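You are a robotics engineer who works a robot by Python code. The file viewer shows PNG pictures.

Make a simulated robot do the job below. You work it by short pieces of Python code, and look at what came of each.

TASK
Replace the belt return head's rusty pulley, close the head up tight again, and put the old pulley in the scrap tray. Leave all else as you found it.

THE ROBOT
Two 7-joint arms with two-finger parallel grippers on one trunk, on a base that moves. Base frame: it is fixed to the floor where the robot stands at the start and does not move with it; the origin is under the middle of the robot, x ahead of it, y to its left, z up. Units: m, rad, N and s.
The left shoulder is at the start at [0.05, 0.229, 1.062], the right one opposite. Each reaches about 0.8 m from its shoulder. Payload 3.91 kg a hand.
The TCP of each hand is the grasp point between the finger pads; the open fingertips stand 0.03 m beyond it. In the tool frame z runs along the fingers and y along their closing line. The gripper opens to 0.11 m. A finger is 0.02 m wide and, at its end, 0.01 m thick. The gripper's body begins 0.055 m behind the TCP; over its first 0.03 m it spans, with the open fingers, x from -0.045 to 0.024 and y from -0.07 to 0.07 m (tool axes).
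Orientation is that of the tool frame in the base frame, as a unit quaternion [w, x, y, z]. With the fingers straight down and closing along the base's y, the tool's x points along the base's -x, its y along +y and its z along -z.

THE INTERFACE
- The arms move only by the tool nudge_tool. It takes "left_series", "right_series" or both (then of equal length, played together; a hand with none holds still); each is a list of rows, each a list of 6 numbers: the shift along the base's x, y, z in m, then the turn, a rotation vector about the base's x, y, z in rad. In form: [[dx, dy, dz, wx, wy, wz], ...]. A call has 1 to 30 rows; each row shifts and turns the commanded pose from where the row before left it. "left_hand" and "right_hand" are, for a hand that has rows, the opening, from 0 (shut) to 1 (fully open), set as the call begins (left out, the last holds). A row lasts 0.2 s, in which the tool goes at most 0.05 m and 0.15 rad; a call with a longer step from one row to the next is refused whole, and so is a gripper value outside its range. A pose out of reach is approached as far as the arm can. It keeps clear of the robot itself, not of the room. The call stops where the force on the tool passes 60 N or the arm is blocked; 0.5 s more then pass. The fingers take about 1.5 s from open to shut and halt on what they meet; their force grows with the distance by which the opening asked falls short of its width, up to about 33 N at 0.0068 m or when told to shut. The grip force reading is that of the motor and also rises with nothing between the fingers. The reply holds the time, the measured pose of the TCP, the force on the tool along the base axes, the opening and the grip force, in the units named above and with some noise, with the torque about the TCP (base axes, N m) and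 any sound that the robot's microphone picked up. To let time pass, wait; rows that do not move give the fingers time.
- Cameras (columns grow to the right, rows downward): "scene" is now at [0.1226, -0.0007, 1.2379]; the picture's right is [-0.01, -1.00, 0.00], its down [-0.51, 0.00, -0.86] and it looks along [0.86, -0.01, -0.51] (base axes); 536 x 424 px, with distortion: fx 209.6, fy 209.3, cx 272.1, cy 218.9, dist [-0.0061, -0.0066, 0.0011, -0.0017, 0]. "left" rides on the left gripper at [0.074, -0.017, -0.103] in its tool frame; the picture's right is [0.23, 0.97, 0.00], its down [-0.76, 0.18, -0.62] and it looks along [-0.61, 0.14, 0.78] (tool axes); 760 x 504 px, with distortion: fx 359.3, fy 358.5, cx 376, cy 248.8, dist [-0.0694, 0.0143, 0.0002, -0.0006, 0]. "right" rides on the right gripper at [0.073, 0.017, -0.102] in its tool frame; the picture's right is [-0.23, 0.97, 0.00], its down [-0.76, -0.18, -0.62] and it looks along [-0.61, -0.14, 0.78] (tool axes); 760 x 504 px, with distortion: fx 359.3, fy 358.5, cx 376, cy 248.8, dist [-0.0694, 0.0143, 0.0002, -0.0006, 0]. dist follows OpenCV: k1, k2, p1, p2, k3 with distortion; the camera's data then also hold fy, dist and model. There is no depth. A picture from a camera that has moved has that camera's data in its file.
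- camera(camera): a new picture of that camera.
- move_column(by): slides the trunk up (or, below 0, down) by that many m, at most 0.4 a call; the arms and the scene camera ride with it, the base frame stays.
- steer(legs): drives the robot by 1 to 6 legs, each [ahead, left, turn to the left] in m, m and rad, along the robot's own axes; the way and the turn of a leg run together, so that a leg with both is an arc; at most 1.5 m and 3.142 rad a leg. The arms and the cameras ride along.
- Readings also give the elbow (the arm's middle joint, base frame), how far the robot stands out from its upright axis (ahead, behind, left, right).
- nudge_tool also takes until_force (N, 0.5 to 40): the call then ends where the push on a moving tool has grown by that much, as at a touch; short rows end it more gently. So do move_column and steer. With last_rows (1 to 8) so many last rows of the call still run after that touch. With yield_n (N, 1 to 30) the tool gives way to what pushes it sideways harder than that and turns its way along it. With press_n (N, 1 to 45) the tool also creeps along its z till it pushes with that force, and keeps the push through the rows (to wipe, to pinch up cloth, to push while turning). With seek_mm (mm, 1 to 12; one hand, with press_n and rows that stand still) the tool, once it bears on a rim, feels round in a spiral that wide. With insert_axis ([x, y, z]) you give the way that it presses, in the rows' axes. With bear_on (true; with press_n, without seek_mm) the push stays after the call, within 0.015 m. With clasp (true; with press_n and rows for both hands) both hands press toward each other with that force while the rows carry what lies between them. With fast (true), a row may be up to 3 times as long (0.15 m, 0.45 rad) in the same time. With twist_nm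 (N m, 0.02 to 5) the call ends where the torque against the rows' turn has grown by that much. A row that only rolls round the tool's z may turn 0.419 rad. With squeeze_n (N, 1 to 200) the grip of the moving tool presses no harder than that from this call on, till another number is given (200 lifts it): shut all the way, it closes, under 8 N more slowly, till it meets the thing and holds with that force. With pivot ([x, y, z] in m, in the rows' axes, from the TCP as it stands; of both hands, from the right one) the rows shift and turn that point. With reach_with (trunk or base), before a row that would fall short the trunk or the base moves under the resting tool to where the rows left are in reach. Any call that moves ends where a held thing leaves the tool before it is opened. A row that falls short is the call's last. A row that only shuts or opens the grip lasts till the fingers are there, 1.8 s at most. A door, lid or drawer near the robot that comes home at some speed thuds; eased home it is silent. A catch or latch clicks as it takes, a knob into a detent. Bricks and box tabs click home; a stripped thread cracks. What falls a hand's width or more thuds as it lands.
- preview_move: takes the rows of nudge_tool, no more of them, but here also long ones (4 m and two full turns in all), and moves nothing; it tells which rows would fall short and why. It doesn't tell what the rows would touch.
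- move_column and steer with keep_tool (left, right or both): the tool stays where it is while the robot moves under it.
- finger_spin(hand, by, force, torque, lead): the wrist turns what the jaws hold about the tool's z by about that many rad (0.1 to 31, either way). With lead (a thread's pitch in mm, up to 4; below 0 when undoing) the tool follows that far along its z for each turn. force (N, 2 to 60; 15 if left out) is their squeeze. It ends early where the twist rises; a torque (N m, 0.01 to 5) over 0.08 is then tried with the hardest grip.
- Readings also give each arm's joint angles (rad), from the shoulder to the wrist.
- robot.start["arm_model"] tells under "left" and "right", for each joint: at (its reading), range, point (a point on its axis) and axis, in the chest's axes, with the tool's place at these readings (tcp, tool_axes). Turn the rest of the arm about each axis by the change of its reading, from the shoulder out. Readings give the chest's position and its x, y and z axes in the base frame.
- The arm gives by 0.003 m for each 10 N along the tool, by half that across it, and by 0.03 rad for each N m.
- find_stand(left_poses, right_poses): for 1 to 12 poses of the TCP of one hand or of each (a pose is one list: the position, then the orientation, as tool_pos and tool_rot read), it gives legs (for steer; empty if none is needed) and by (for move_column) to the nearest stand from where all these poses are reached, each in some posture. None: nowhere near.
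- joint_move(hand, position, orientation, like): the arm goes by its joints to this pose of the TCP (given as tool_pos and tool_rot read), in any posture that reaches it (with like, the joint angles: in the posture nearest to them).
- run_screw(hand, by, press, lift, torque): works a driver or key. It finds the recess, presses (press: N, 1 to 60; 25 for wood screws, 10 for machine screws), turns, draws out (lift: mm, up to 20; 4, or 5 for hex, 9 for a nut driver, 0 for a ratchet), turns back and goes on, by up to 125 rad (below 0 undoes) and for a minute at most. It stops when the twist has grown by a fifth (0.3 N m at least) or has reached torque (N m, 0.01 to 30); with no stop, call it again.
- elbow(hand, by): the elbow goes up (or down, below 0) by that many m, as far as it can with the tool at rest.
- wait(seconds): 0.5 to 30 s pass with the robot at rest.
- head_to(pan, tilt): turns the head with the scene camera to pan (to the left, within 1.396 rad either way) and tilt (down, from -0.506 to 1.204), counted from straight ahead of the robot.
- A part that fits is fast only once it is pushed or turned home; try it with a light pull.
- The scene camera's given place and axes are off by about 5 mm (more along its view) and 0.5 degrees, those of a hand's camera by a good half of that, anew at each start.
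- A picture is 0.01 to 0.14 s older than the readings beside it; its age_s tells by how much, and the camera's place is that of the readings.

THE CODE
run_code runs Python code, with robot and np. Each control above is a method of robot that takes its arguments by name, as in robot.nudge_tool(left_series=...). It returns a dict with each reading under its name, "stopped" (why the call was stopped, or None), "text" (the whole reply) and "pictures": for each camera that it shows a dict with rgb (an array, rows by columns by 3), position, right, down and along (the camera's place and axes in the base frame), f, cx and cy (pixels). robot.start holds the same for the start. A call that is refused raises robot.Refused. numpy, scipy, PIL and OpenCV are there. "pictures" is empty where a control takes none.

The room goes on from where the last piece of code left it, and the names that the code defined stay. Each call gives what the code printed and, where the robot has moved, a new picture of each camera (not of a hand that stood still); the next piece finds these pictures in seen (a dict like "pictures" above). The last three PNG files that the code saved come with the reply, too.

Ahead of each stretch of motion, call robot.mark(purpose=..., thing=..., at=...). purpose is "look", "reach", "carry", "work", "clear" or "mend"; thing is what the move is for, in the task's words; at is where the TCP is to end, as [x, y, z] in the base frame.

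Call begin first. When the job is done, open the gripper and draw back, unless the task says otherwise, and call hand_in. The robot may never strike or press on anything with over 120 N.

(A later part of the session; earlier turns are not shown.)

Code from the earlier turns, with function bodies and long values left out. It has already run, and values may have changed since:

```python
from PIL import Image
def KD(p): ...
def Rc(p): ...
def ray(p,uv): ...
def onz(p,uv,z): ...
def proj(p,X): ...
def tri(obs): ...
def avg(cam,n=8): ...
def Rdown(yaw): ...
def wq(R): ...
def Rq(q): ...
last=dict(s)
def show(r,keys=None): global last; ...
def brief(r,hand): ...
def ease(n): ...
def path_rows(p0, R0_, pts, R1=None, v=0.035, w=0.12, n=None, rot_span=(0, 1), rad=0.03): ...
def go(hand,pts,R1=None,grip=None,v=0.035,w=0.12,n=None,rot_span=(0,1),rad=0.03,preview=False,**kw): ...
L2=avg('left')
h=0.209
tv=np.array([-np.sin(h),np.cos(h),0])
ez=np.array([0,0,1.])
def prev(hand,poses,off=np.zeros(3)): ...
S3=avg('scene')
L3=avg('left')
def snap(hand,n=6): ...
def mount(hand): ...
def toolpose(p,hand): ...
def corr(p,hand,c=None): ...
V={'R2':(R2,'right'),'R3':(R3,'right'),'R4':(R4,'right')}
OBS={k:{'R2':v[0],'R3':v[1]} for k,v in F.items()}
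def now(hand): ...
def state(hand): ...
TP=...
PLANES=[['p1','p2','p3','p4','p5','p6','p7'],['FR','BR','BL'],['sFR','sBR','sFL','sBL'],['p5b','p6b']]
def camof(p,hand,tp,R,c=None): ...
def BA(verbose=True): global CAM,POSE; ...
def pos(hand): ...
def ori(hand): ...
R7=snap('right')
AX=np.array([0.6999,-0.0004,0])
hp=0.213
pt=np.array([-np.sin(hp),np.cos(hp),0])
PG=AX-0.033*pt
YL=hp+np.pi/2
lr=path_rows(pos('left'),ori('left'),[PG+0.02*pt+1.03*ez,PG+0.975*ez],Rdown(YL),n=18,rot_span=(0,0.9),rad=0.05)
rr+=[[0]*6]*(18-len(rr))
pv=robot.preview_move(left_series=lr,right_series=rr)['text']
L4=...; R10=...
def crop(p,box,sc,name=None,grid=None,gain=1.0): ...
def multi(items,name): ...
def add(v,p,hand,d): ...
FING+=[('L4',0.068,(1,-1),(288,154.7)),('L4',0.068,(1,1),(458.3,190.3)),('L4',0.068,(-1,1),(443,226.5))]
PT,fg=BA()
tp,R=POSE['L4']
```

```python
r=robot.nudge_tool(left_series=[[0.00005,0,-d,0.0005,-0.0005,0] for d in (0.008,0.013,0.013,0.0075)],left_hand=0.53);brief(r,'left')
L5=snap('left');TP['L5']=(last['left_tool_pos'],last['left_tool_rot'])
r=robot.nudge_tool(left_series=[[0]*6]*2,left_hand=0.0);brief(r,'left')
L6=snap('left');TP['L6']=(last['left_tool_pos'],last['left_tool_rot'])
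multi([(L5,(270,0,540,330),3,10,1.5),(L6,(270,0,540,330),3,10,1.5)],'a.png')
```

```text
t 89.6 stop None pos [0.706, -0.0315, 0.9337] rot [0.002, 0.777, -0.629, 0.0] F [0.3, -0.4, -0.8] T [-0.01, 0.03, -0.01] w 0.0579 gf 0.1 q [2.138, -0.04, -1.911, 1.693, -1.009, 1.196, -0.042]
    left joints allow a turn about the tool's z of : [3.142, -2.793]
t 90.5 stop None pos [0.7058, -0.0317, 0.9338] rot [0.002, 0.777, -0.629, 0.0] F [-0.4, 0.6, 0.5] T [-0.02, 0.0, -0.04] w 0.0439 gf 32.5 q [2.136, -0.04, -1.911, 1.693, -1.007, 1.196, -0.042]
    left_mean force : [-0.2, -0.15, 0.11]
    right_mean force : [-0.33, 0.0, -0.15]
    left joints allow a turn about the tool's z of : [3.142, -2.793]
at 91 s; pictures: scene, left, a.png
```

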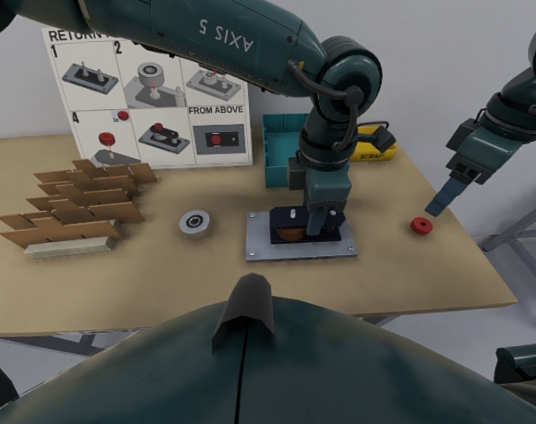

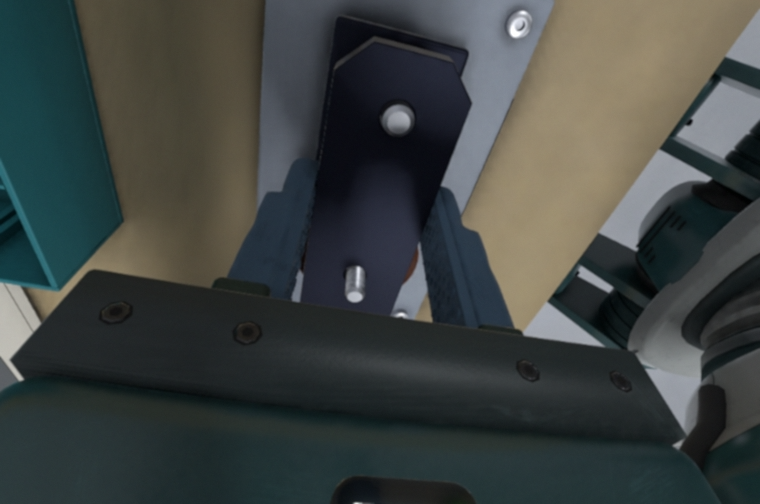

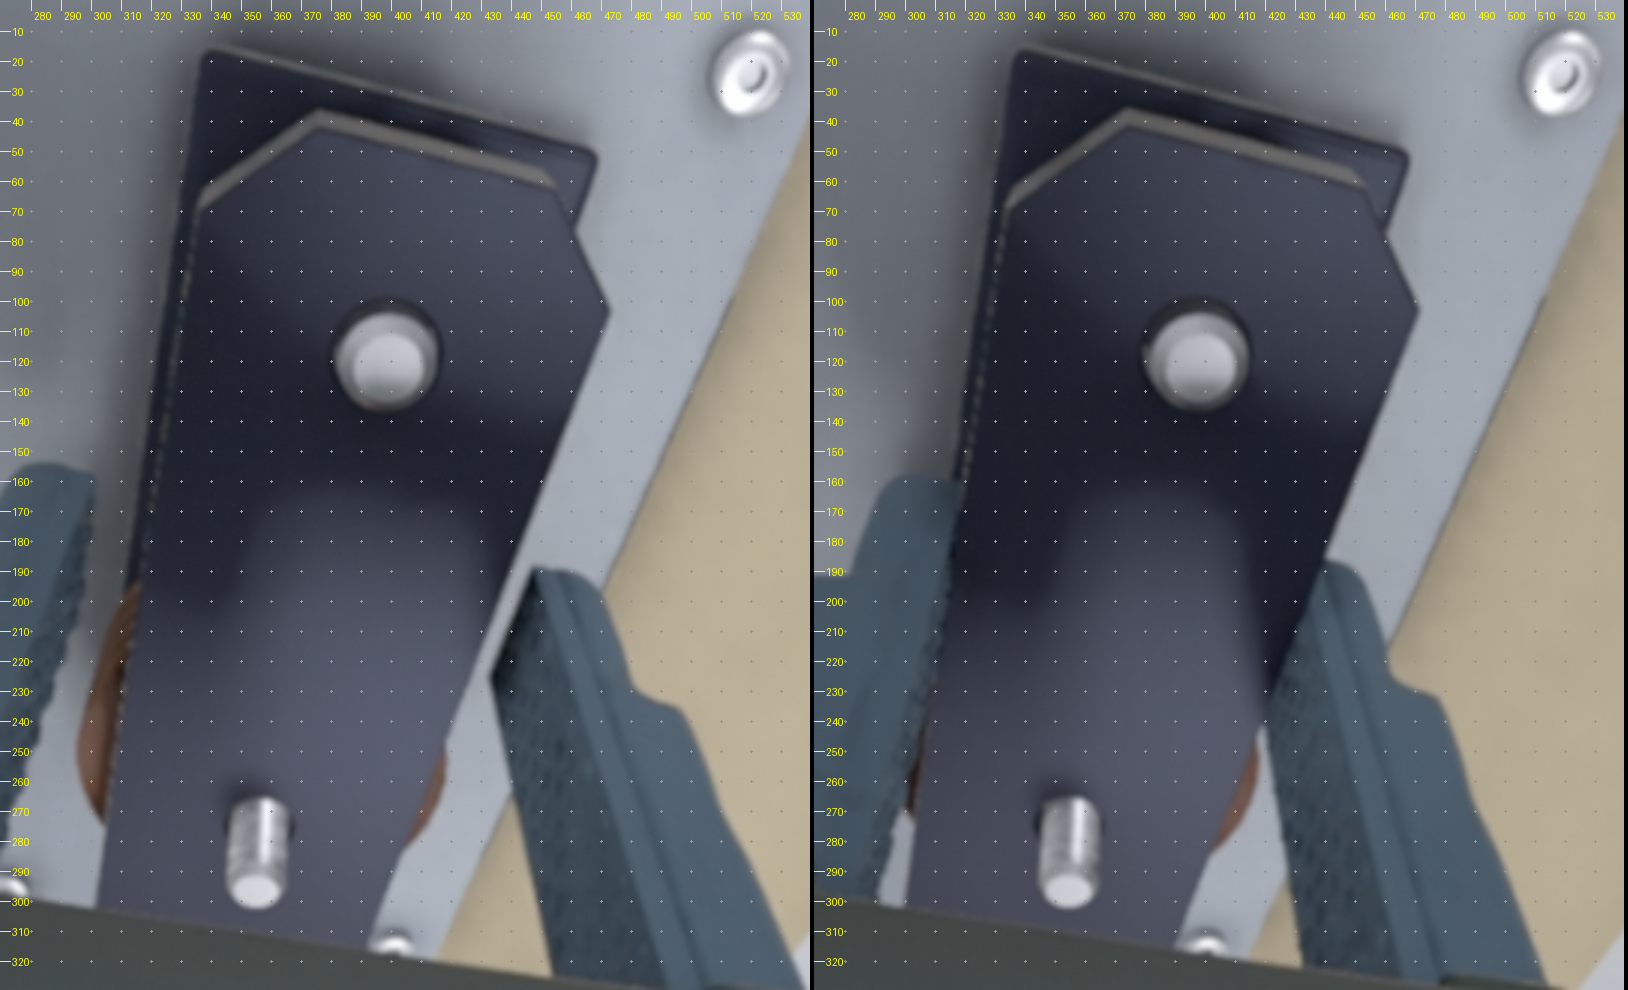

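```python
PLATEPOSE=(np.array([0.7059,-0.0316,0.93375]),ori('left'))
WAIT=np.array([0.62,0.38,1.04])
robot.mark(purpose='carry',thing='top plate of the belt return head',at=list(WAIT))
r=robot.nudge_tool(left_series=[[0,0,0.0045,0,0,0]]*7,until_force=15);brief(r,'left')
L7=snap('left');TP['L7']=(last['left_tool_pos'],last['left_tool_rot'])
R11=snap('right');TP['R11']=(last['right_tool_pos'],last['right_tool_rot'])
multi([(L7,(270,0,540,330),3,10,1.5),(R11,(560,130,760,400),4,10,1.5)],'a.png')
```

```text
t 92.4 stop None pos [0.7067, -0.0315, 0.9658] rot [0.002, 0.777, -0.629, 0.0] F [-0.2, 0.3, -2.2] T [-0.03, 0.01, 0.02] w 0.0439 gf 33.4 q [2.175, -0.021, -1.861, 1.669, -0.965, 1.264, -0.063]
    left joints allow a turn about the tool's z of : [3.142, -2.793]
at 92 s; pictures: scene, left, a.png
```

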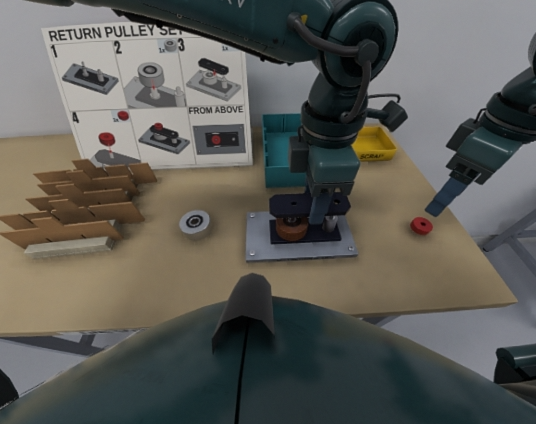

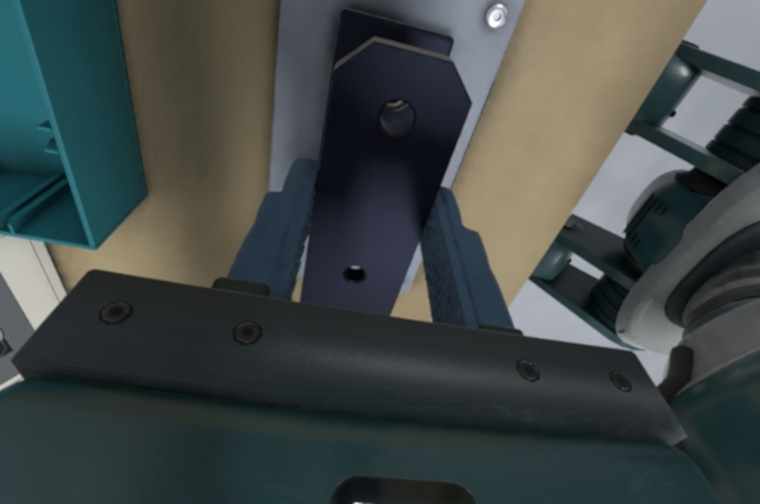

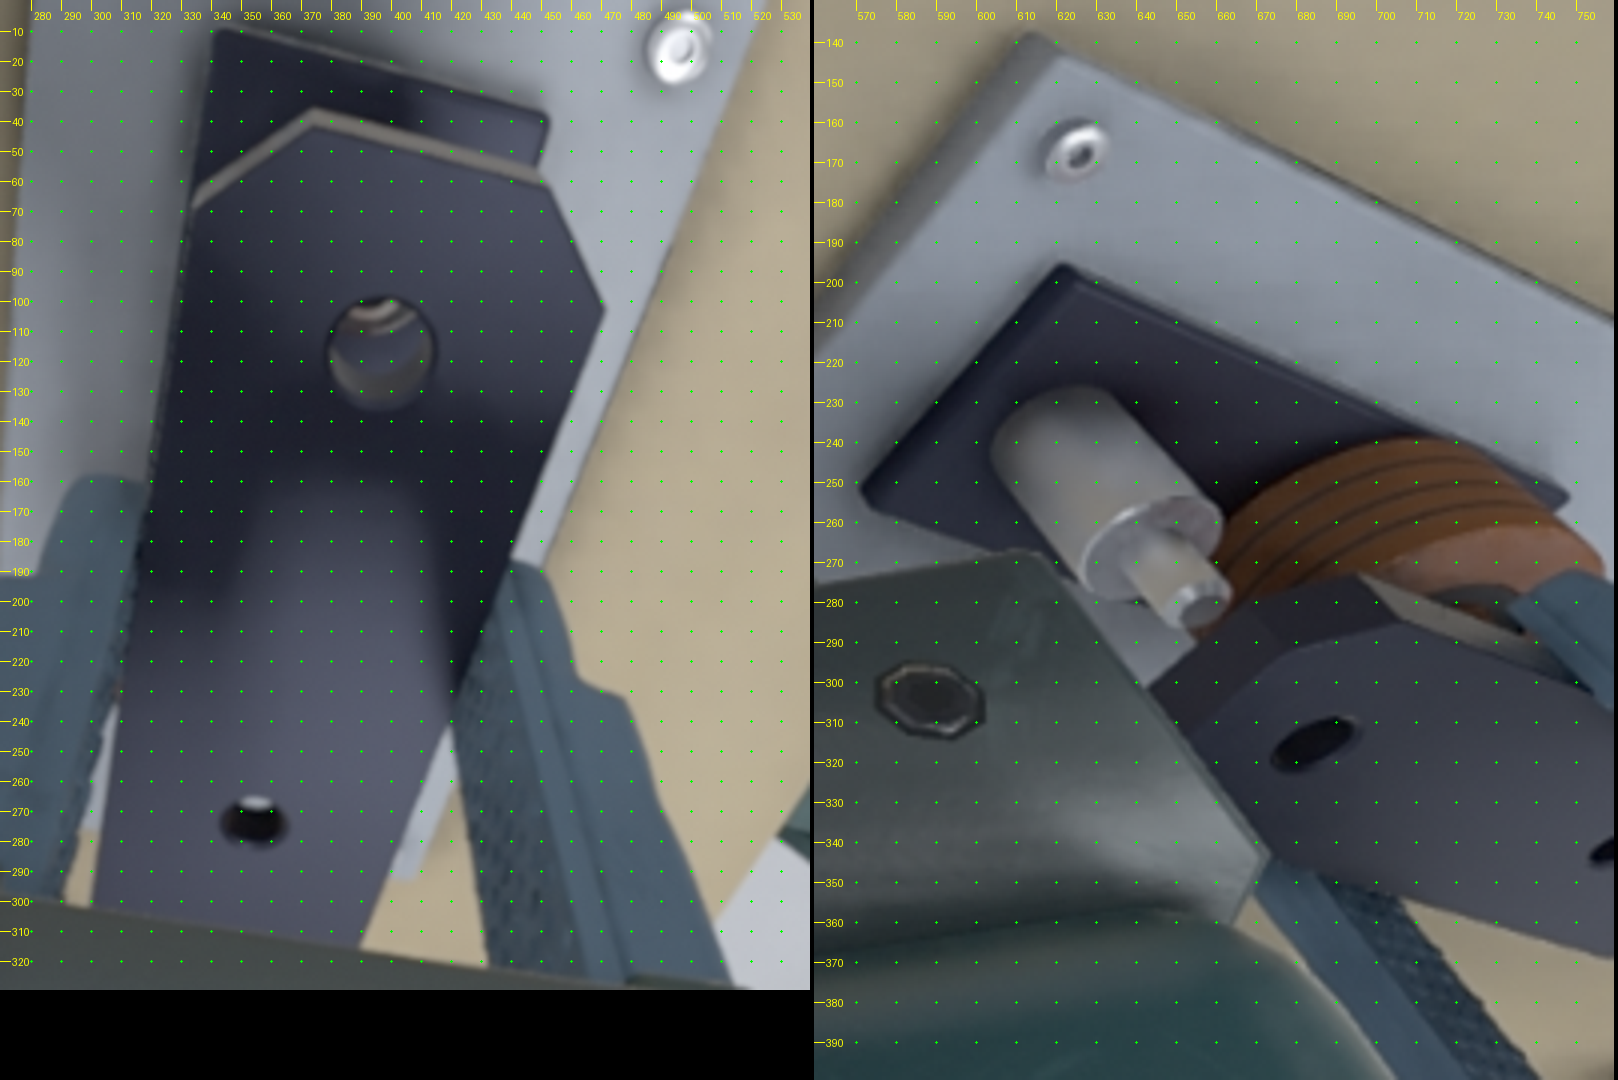

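```python
AX=np.array([0.6999,0.0,0]);YQ=h-0.6
PLATEUP=(pos('left'),ori('left'))
lr=path_rows(pos('left'),ori('left'),[pos('left')+0.03*ez+0.03*pt,pos('left')+0.07*ez+0.2*pt,WAIT],n=16,rad=0.05)
rr=path_rows(pos('right'),ori('right'),[AX-0.06*tv+0.995*ez,AX+0.975*ez],Rdown(YQ),n=13,rad=0.05)
LOUT=np.array(lr)
lr=lr+[[0]*6]*1;rr=[[0]*6]*4+rr
pv=robot.preview_move(left_series=lr,right_series=rr)['text'];print(pv,np.abs(lr).max(0),np.abs(rr).max(0))
if 'every row' in pv:
    robot.mark(purpose='reach',thing='rusty pulley',at=list(AX+0.917*ez))
    r=robot.nudge_tool(left_series=lr,right_series=rr);brief(r,'left');brief(r,'right')
    R12=snap('right');TP['R12']=(last['right_tool_pos'],last['right_tool_rot'])
    crop(R12,(190,0,560,300),4,'a.png',10,gain=1.5)
```

```text
every row is in reach [0.007  0.0331 0.0125 0.     0.     0.    ] [0.0051 0.0241 0.0051 0.0004 0.0001 0.1149]
t 96.2 stop None pos [0.6187, 0.3792, 1.0383] rot [0.002, 0.777, -0.629, 0.0] F [0.2, -0.2, -1.7] T [-0.05, -0.02, 0.03] w 0.0439 gf 32.4 q [2.459, 1.279, -2.002, 2.042, -1.157, 1.84, -0.801]
    left joints allow a turn about the tool's z of : [2.094, -3.84]
    right joints allow a turn about the tool's z of : [4.887, -2.094]
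t 96.2 stop None pos [0.6996, -0.0007, 0.9756] rot [0.002, 0.191, 0.981, -0.002] F [-0.1, 0.6, -0.3] T [0.02, 0.0, -0.03] w 0.0678 gf 0.0 q [1.775, 0.463, -1.436, 2.03, -1.307, 1.693, -0.953]
    left joints allow a turn about the tool's z of : [2.094, -3.84]
    right joints allow a turn about the tool's z of : [4.887, -2.094]
at 96 s; pictures: scene, right, left, a.png
```

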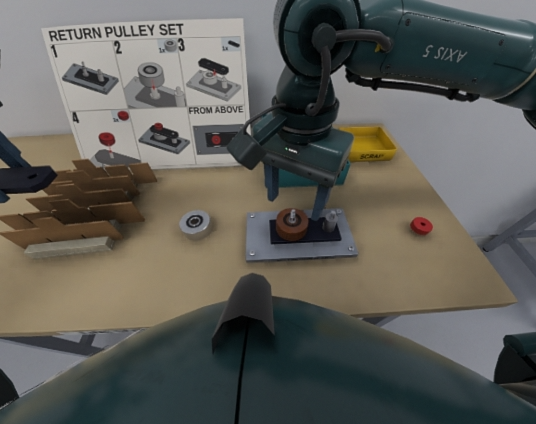

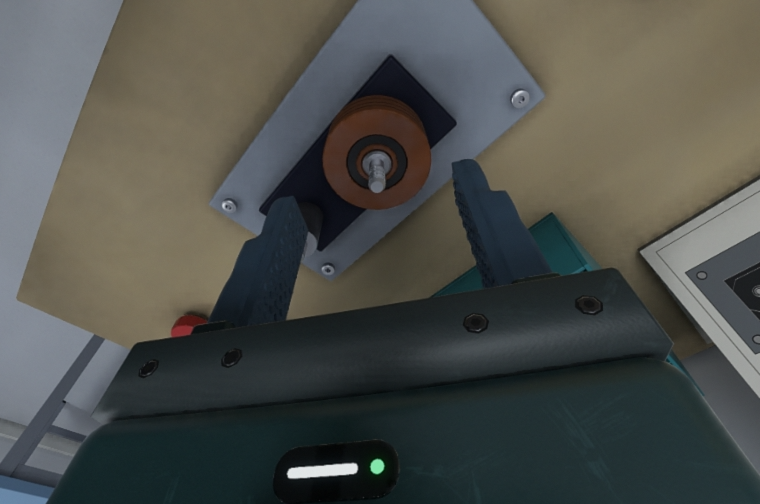

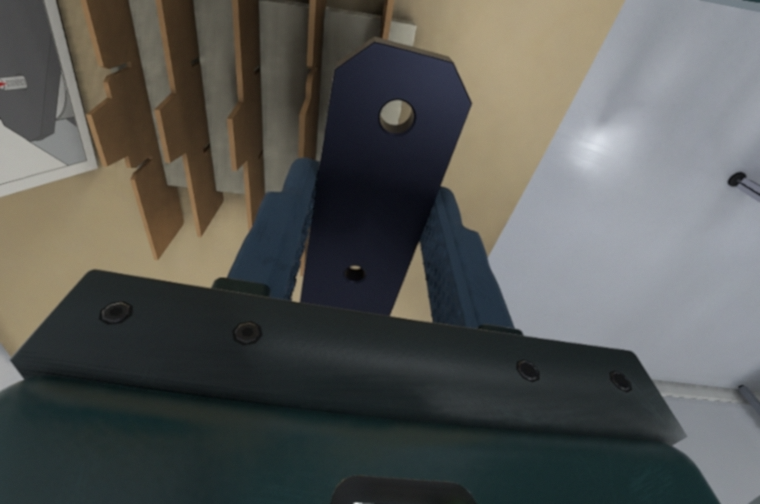

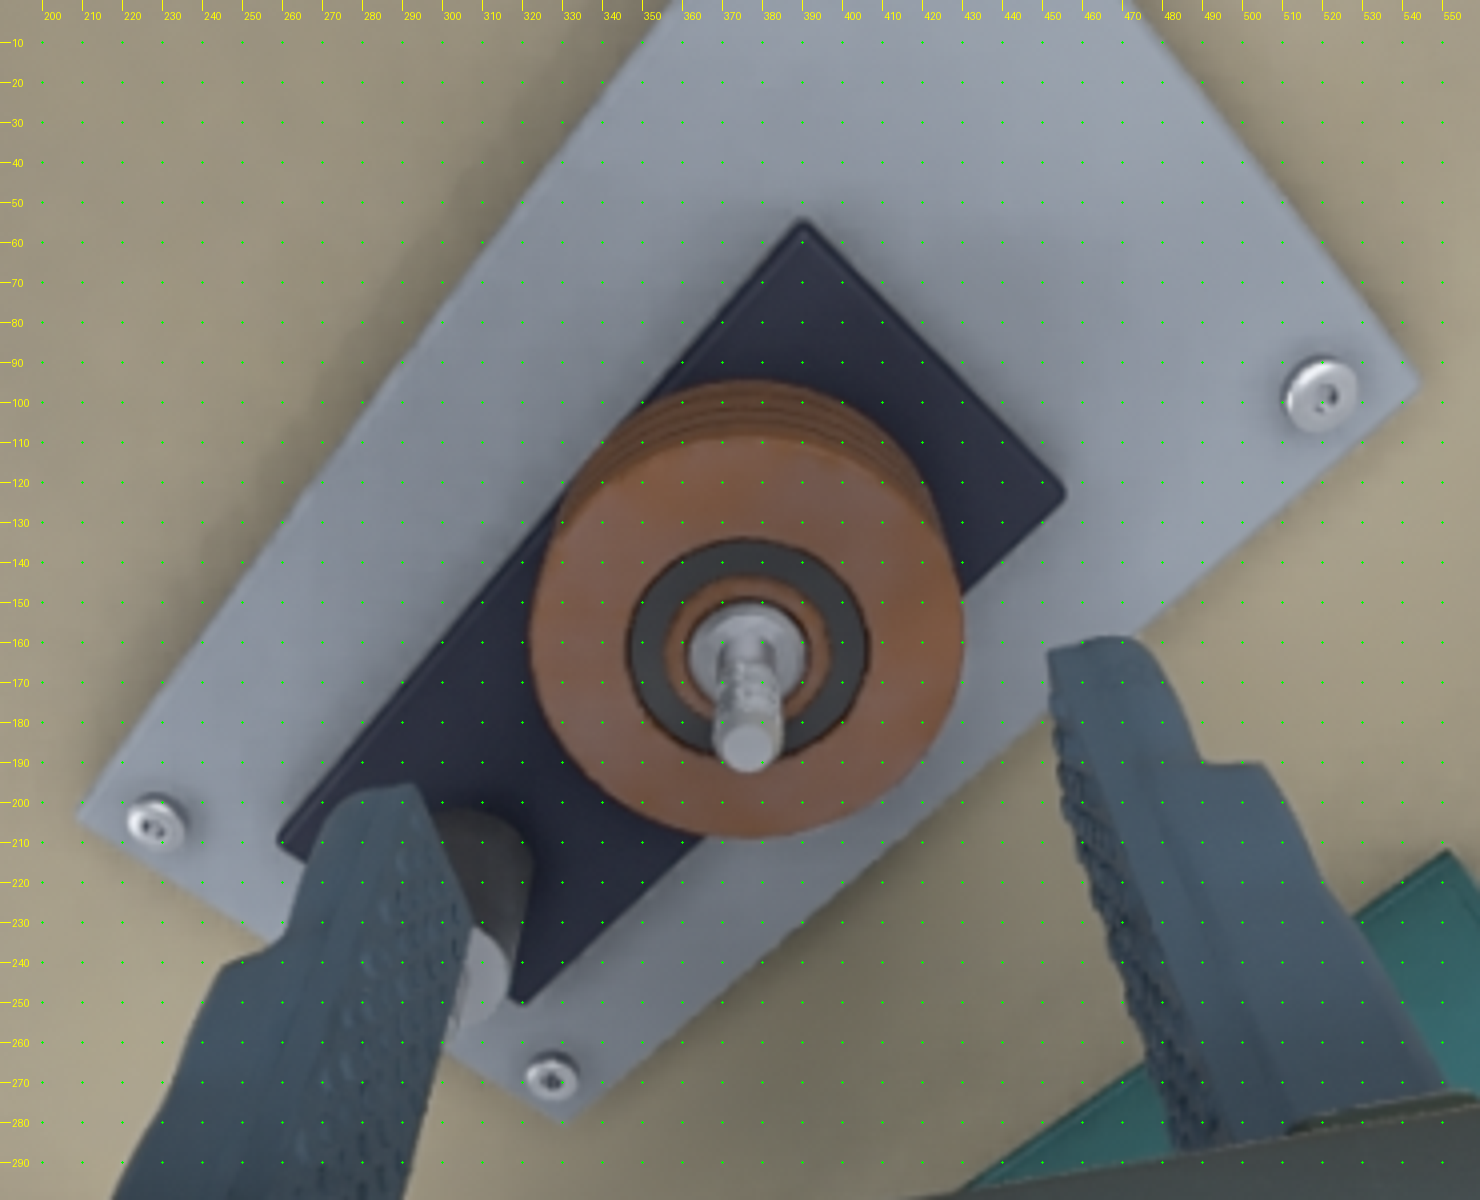

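```python
add('R12',R12,'right',{'sBL':(520,98.7),'BL':(545.3,95.3),'sFR':(227.7,206.3),'FR':(207.7,204),'sBR':(327.3,269.5),'BR':(331,281),'stud':(376.4,186.3)})
add('L6',L6,'left',{'sFR':(518.7,24.7),'pin':(398.3,122.3),'stud':(354.3,296.5)})
OBS['stud']['R10']=(737.7,317.6)
PT,fg=BA(False)
for k in ('stud','pin','nut','new'):print(k,PT[k])
print(POSE['R12'][0],POSE['L6'][0])
def circ(c,uvs,z):
    X=np.array([onz(c,uv,z)[:2] for uv in uvs]);A=np.c_[2*X,np.ones(len(X))];sol=np.linalg.lstsq(A,(X**2).sum(1),rcond=None)[0]
    return sol[:2],np.sqrt(sol[2]+sol[:2]@sol[:2])
c=CAM['R12']
for z in (0.903,0.906,0.909):
    print(z,circ(c,[(345.7,162),(407.3,162),(376,133.5),(360,185.5)],z),circ(c,[(321.7,160),(430.7,160),(376,209.3),(376,108)],z),circ(c,[(362,164),(390.7,164),(376.3,150.3)],z))
c=CAM['R3']
print(circ(c,[(619.4,68),(656,54),(645,42),(631,80.3)],0.884),circ(c,[(605.7,72),(670.3,48),(650,26.5),(626,94)],0.884),circ(c,[(628.5,64),(646.3,58),(640,52),(634,71)],0.884))
print('tray',[onz(c,uv,0.858) for uv in [(251,286.5),(332,271.5)]],[onz(c,uv,0.89) for uv in [(243,303),(330.5,287)]])
print(tri([(c,(243,303)),(S3,(397,148.5))]),tri([(c,(329.5,244)),(S3,(350,163))]))
print([onz(S3,uv,0.888) for uv in [(348.5,150.5),(397,148.5),(380.5,125.3),(336,127)]])
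```

```text
cal {'right': array([ 0.0054,  0.002 , -0.0062,  0.0014,  0.0029,  0.0004]), 'left': array([ 0.0006,  0.0009,  0.0019, -0.0057, -0.004 ,  0.001 ])} finger [0.0097 0.0303 0.001 ]
stud [ 0.7    -0.0001  0.9324]
pin [ 0.7146 -0.0685  0.9233]
nut [ 0.6997 -0.0002  0.9391]
new [0.6869 0.1835 0.8841]
[ 0.6992 -0.0003  0.9747] [ 0.7071 -0.0315  0.9339]
0.903 (array([ 0.7018, -0.0013]), np.float64(0.016516739885202098)) (array([ 0.7017, -0.0015]), np.float64(0.029337910204665838)) (array([ 0.7021, -0.0016]), np.float64(0.0077363519211652515))
0.906 (array([ 0.7007, -0.0005]), np.float64(0.016240184364712754)) (array([ 0.7006, -0.0007]), np.float64(0.028846677607750875)) (array([ 0.7009, -0.0008]), np.float64(0.00760681480631465))
0.909 (array([0.6995, 0.0003]), np.float64(0.015963628844244272)) (array([0.6994, 0.0002]), np.float64(0.0283554450108408)) (array([0.6998, 0.    ]), np.float64(0.007477277691399004))
(array([0.6872, 0.1836]), np.float64(0.01618454649393215)) (array([0.6873, 0.1837]), np.float64(0.02850976023897654)) (array([0.6871, 0.1834]), np.float64(0.00796740125416544))
tray [array([ 0.9849, -0.2439,  0.858 ]), array([ 0.9581, -0.1222,  0.858 ])] [array([ 0.9857, -0.2468,  0.89  ]), array([ 0.957, -0.121,  0.89 ])]
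(array([ 0.9717, -0.2409,  0.903 ]), [array([-1.1, -0.1]), array([-0.6, -0.1])]) (array([ 0.856 , -0.1086,  0.9274]), [array([-0.7, -0.2]), array([-0.3, -0.1])])
[array([ 0.9661, -0.1249,  0.888 ]), array([ 0.9971, -0.2544,  0.888 ]), array([ 1.1182, -0.2313,  0.888 ]), array([ 1.085 , -0.0966,  0.888 ])]
at 96 s; pictures: none, as the robot has not moved
```

```python
r=robot.nudge_tool(right_series=[[0.00015,0.00005,-d,0.0008,0.0005,0] for d in (0.009,0.014,0.014,0.012,0.007)]);brief(r,'right')
R13=snap('right');TP['R13']=(last['right_tool_pos'],last['right_tool_rot'])
r=robot.nudge_tool(right_series=[[0]*6]*2,right_hand=0.0);brief(r,'right')
R14=snap('right');TP['R14']=(last['right_tool_pos'],last['right_tool_rot'])
multi([(R13,(250,60,590,320),2.4,10,1.5),(R14,(250,60,590,320),2.4,10,1.5)],'a.png')
```

```text
t 97.6 stop None pos [0.6985, 0.0017, 0.9186] rot [0.001, 0.192, 0.981, 0.003] F [-0.6, 0.4, 0.1] T [0.0, -0.01, 0.0] w 0.0678 gf 0.2 q [1.67, 0.475, -1.517, 2.077, -1.449, 1.609, -0.942]
    right joints allow a turn about the tool's z of : [4.014, -1.92]
t 98.6 stop None pos [0.6995, -0.0004, 0.919] rot [0.001, 0.191, 0.982, 0.003] F [-0.9, 0.0, 0.1] T [0.03, 0.01, 0.04] w 0.0564 gf 32.5 q [1.67, 0.476, -1.517, 2.077, -1.449, 1.609, -0.944]
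    left_mean force : [0.1, 0.28, -1.4]
    right_mean force : [-0.04, 0.12, 0.28]
    right joints allow a turn about the tool's z of : [4.014, -1.92]
at 99 s; pictures: scene, right, a.png
```

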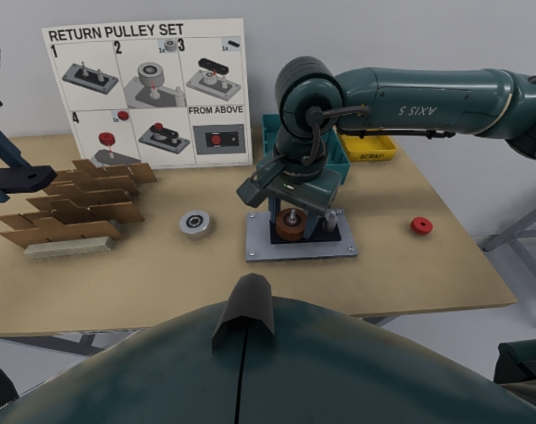

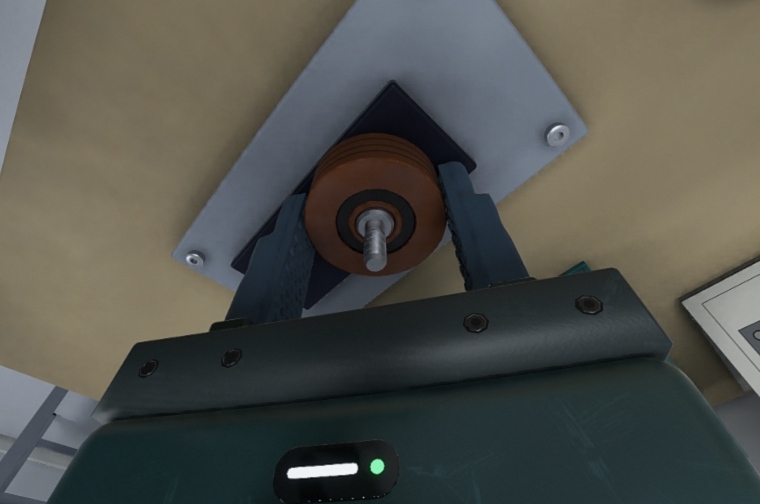

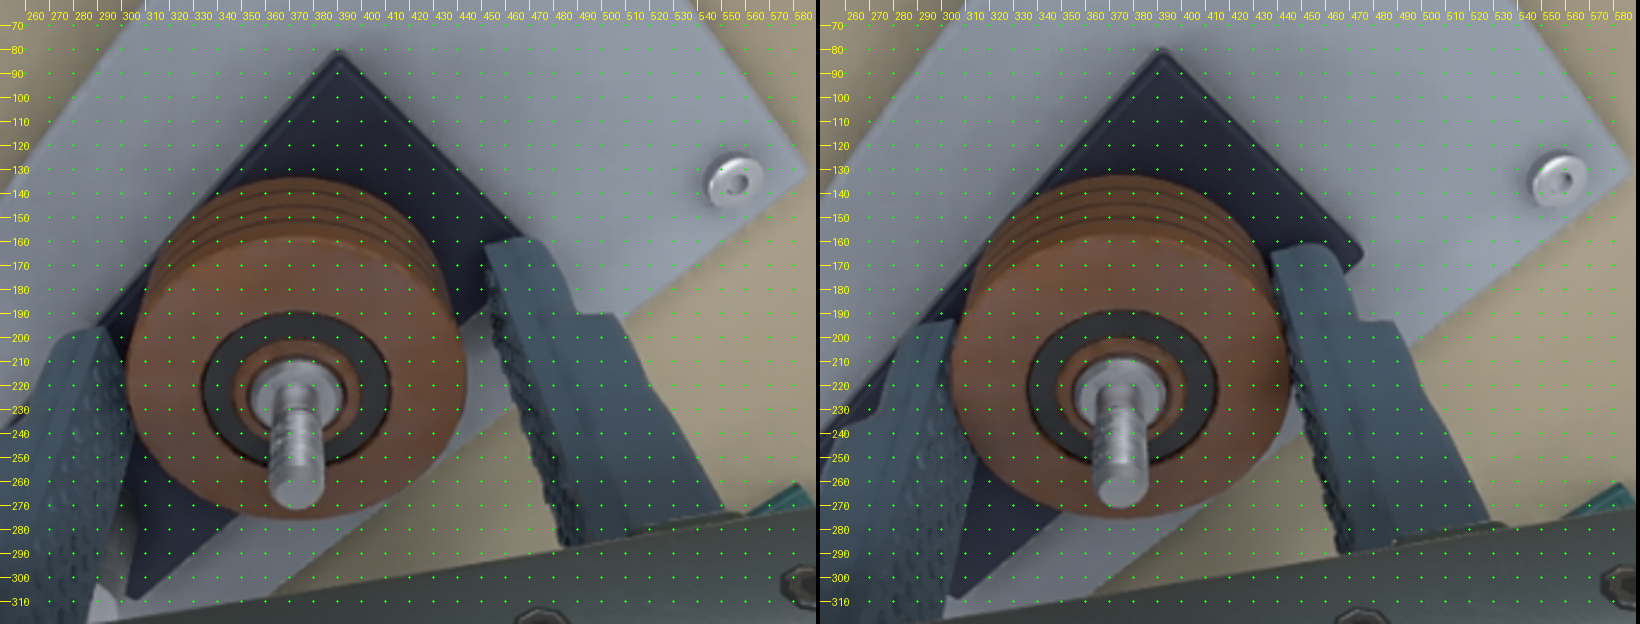

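```python
SCR=np.array([1.025,-0.176,0])
robot.mark(purpose='carry',thing='old rusty pulley',at=list(SCR+0.897*ez))
r=robot.nudge_tool(right_series=[[0,0,0.005,0,0,0]]*12,until_force=20);brief(r,'right')
R15=snap('right');TP['R15']=(last['right_tool_pos'],last['right_tool_rot']);S15=avg('scene')
multi([(R15,(190,0,590,320),2.4,10,1.5),(S15,(240,160,360,270),6,10,1.5)],'a.png')
go('right',[pos('right')+0.025*ez,SCR+0.995*ez,SCR+0.95*ez],preview=True)
prev('right',[(SCR+0.99*ez,YQ),(SCR+0.89*ez,YQ)]);
```

```text
t 101.4 stop None pos [0.6995, 0.0005, 0.9777] rot [0.001, 0.191, 0.982, 0.003] F [0.0, -0.7, -2.4] T [-0.02, 0.01, 0.02] w 0.0564 gf 33.1 q [1.768, 0.466, -1.414, 2.028, -1.306, 1.703, -0.956]
    right joints allow a turn about the tool's z of : [4.887, -2.094]
16 every row is in reach
right every row is in reach
at 101 s; pictures: scene, right, a.png
```

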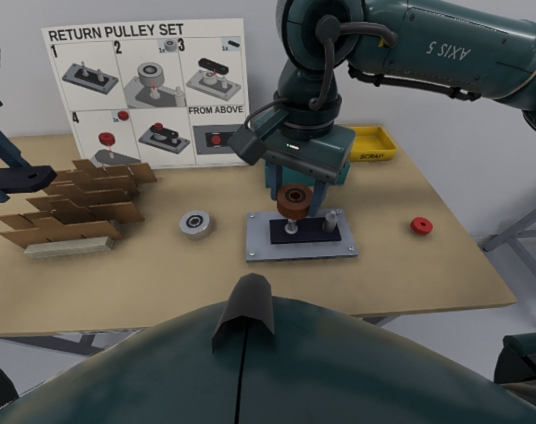

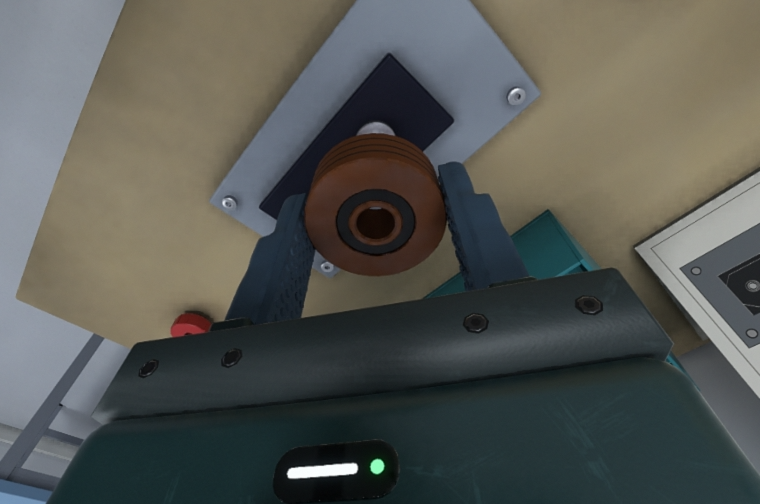

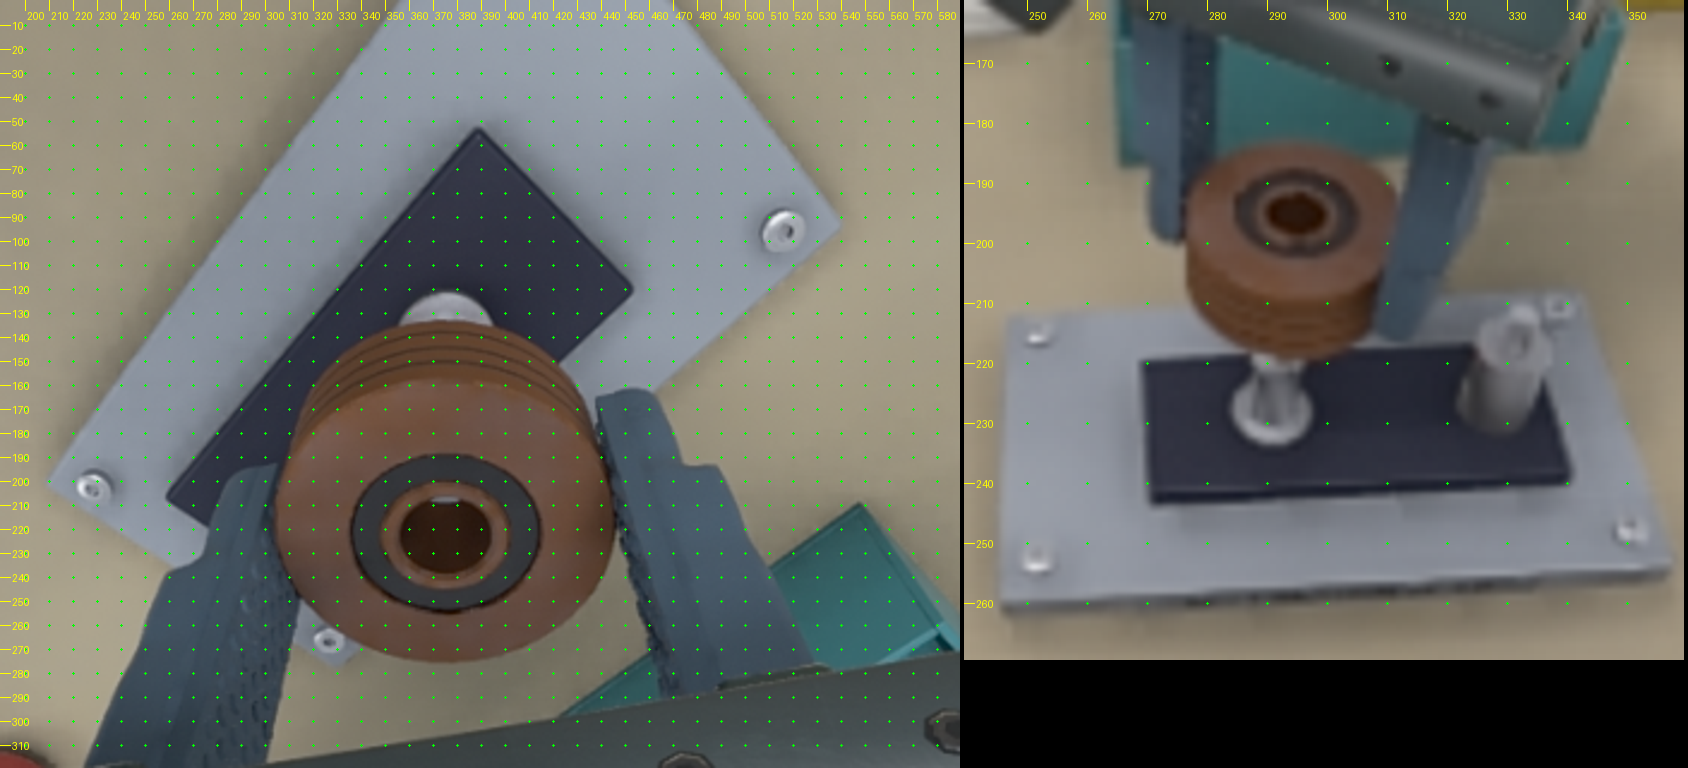

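```python
PULLUP=(pos('right'),ori('right'))
r=go('right',[pos('right')+[0.03,-0.018,0.022],SCR+1.0*ez,SCR+0.95*ez],rad=0.045)
R16=snap('right');TP['R16']=(last['right_tool_pos'],last['right_tool_rot'])
crop(R16,(160,0,600,330),3,'a.png',10,gain=1.3)
```

```text
t 105.0 stop None pos [1.0249, -0.1774, 0.9512] rot [0.001, 0.191, 0.982, 0.003] F [-0.6, 0.3, -1.9] T [0.0, -0.02, 0.0] w 0.0564 gf 32.8 q [1.681, 0.476, -1.501, 0.745, -1.588, 1.719, -2.279]
    right joints allow a turn about the tool's z of : [5.236, -0.698]
at 105 s; pictures: scene, right, a.png
```

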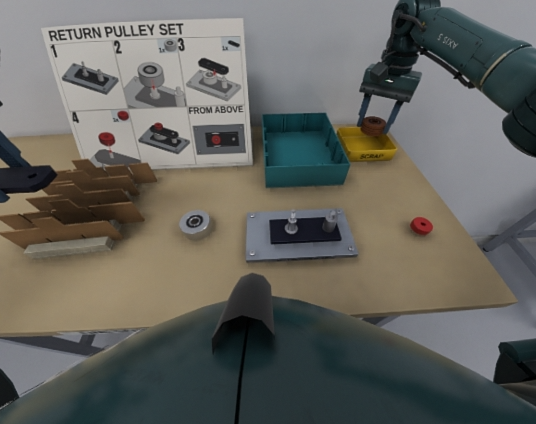

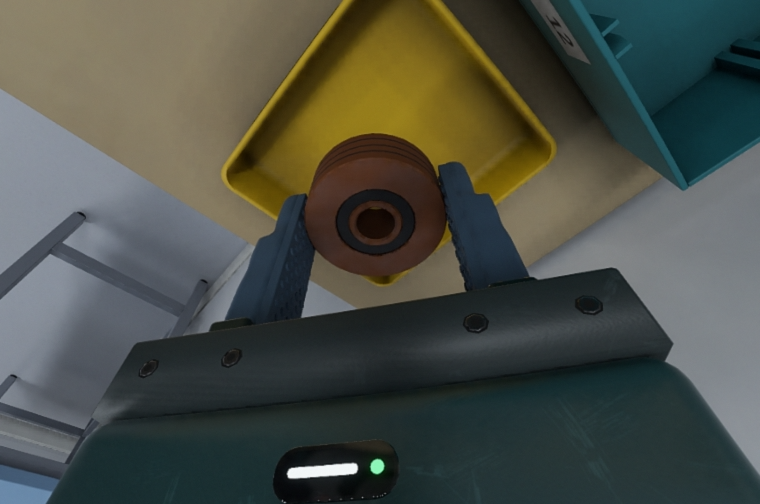

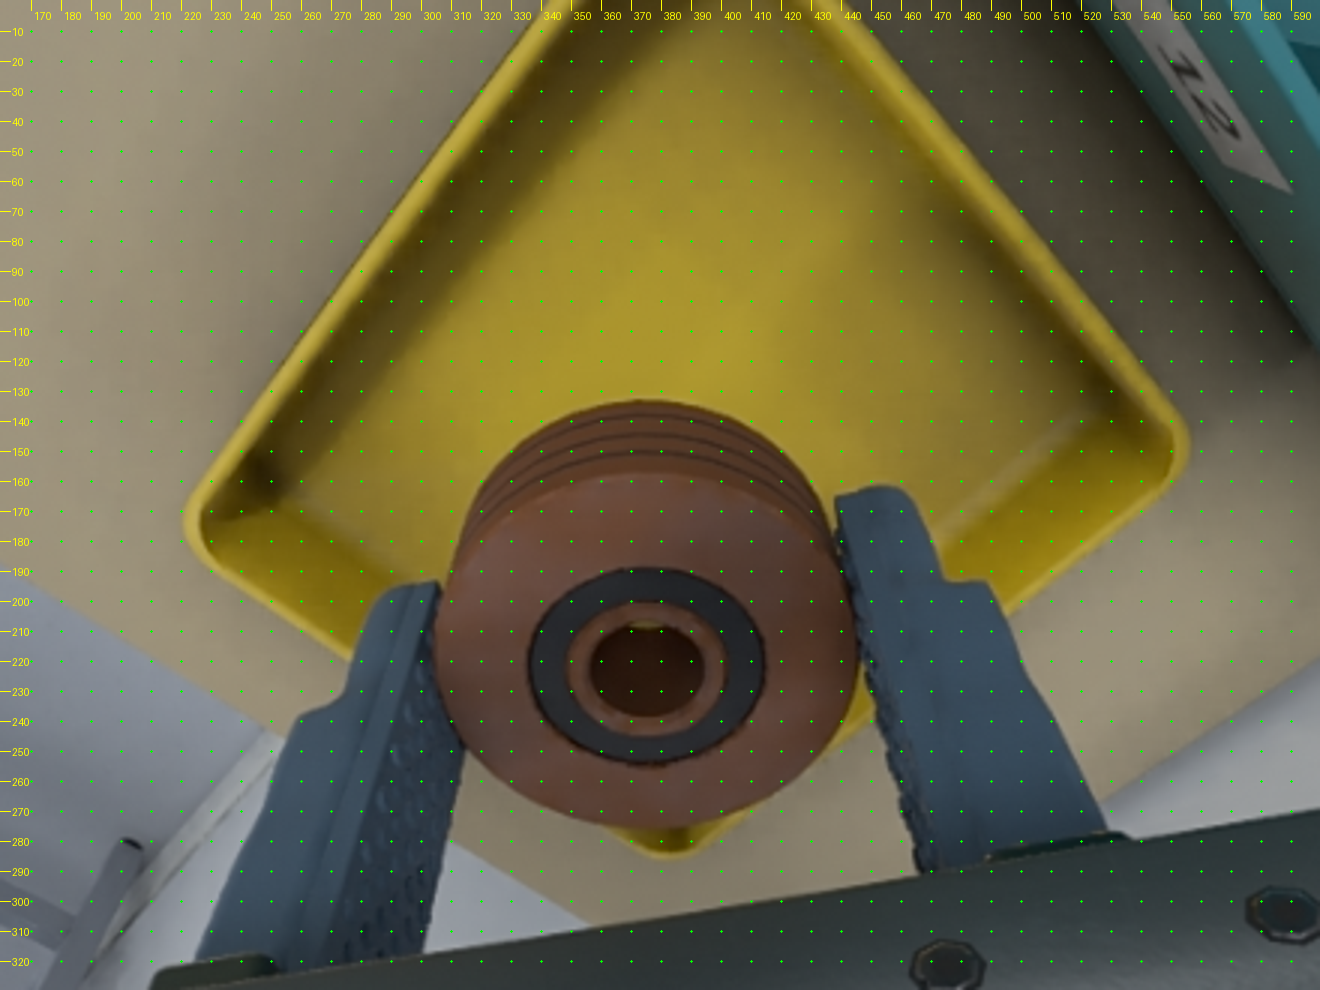

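```python
c=camof(R16,'right',pos('right'),ori('right'))
cs=[onz(c,uv,0.892) for uv in [(216,175),(563,148),(384,290)]];ctr=(cs[0]+cs[1])/2;print(cs,ctr)
if np.linalg.norm((ctr-pos('right'))[:2])<0.016:
    r=go('right',[np.array([1.028,-0.176,0.905])],v=0.016)
    r=robot.nudge_tool(right_series=[[0,0,-0.002,0,0,0]]*9,until_force=3);brief(r,'right')
```

```text
[array([ 0.9797, -0.2455,  0.892 ]), array([ 1.069 , -0.0938,  0.892 ]), array([ 1.0985, -0.222 ,  0.892 ])] [ 1.0244 -0.1696  0.892 ]
t 106.2 stop None pos [1.0268, -0.1747, 0.9046] rot [0.001, 0.191, 0.982, 0.002] F [-0.1, 0.3, -1.6] T [-0.01, 0.03, -0.02] w 0.0564 gf 32.6 q [1.604, 0.48, -1.511, 0.756, -1.6, 1.639, -2.274]
    right joints allow a turn about the tool's z of : [5.236, -0.698]
t 107.7 stop stopped in row 5 (right hand): the force on the tool changed by as much as was asked; the commanded pose now lies on the row's line, as far along as the tool got pos [1.0289, -0.1742, 0.8981] rot [0.0, 0.19, 0.982, 0.004] F [0.1, -1.3, -1.9] T [-0.02, -0.03, 0.03] w 0.0564 gf 32.5 q [1.593, 0.476, -1.513, 0.75, -1.602, 1.628, -2.278]
    right joints allow a turn about the tool's z of : [5.236, -0.698]
    stopped in row 5 (right hand) : the force on the tool changed by as much as was asked; the commanded pose now lies on the row's line, as far along as the tool got
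at 108 s; pictures: scene, right
```

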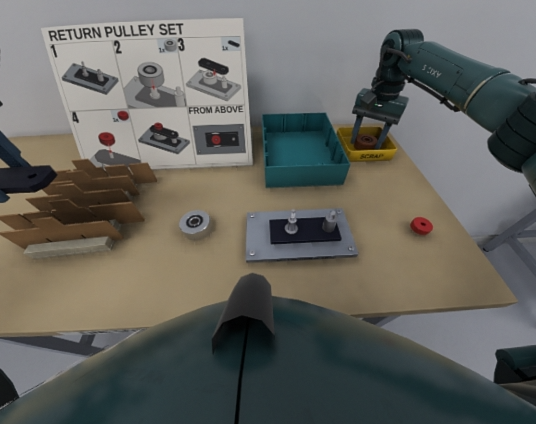

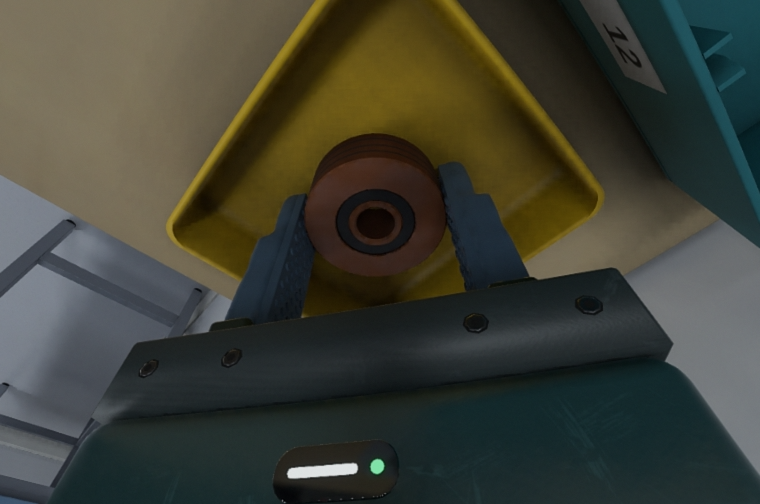

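```python
robot.mark(purpose='clear',thing='old rusty pulley',at=[1.028,-0.175,0.99])
r=robot.nudge_tool(right_series=[[0]*6],right_hand=0.64);brief(r,'right')
NEW=np.array([0.687,0.1835,0])
robot.mark(purpose='reach',thing='new pulley',at=list(NEW+0.8945*ez))
pts=[pos('right')+0.10*ez,np.array([0.77,-0.06,1.005]),NEW+0.995*ez,NEW+0.94*ez]
rows=path_rows(pos('right'),ori('right'),pts,v=0.038,rad=0.045)
pv=robot.preview_move(right_series=rows)['text'];print(len(rows),pv)
if 'every row' in pv:
    r=robot.nudge_tool(right_series=rows);brief(r,'right')
    R17=snap('right');TP['R17']=(last['right_tool_pos'],last['right_tool_rot'])
    crop(R17,(290,80,470,240),6,'a.png',10,gain=1.2)
```

```text
t 108.2 stop None pos [1.0291, -0.1742, 0.8982] rot [0.001, 0.191, 0.982, 0.004] F [0.4, -0.7, -0.5] T [0.0, -0.03, -0.02] w 0.07 gf 0.0 q [1.593, 0.476, -1.511, 0.749, -1.602, 1.628, -2.278]
    left_mean force : [0.02, -0.18, -1.89]
    right_mean force : [0.07, 0.07, -0.75]
    right joints allow a turn about the tool's z of : [5.236, -0.698]
22 every row is in reach
t 113.0 stop None pos [0.6869, 0.185, 0.9385] rot [0.001, 0.192, 0.981, 0.003] F [-0.6, -0.2, 0.0] T [0.0, 0.02, 0.02] w 0.07 gf 0.1 q [1.754, -0.127, -1.553, 1.447, -1.393, 1.583, -0.972]
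    right joints allow a turn about the tool's z of : [4.363, -1.92]
at 113 s; pictures: scene, right, a.png
```

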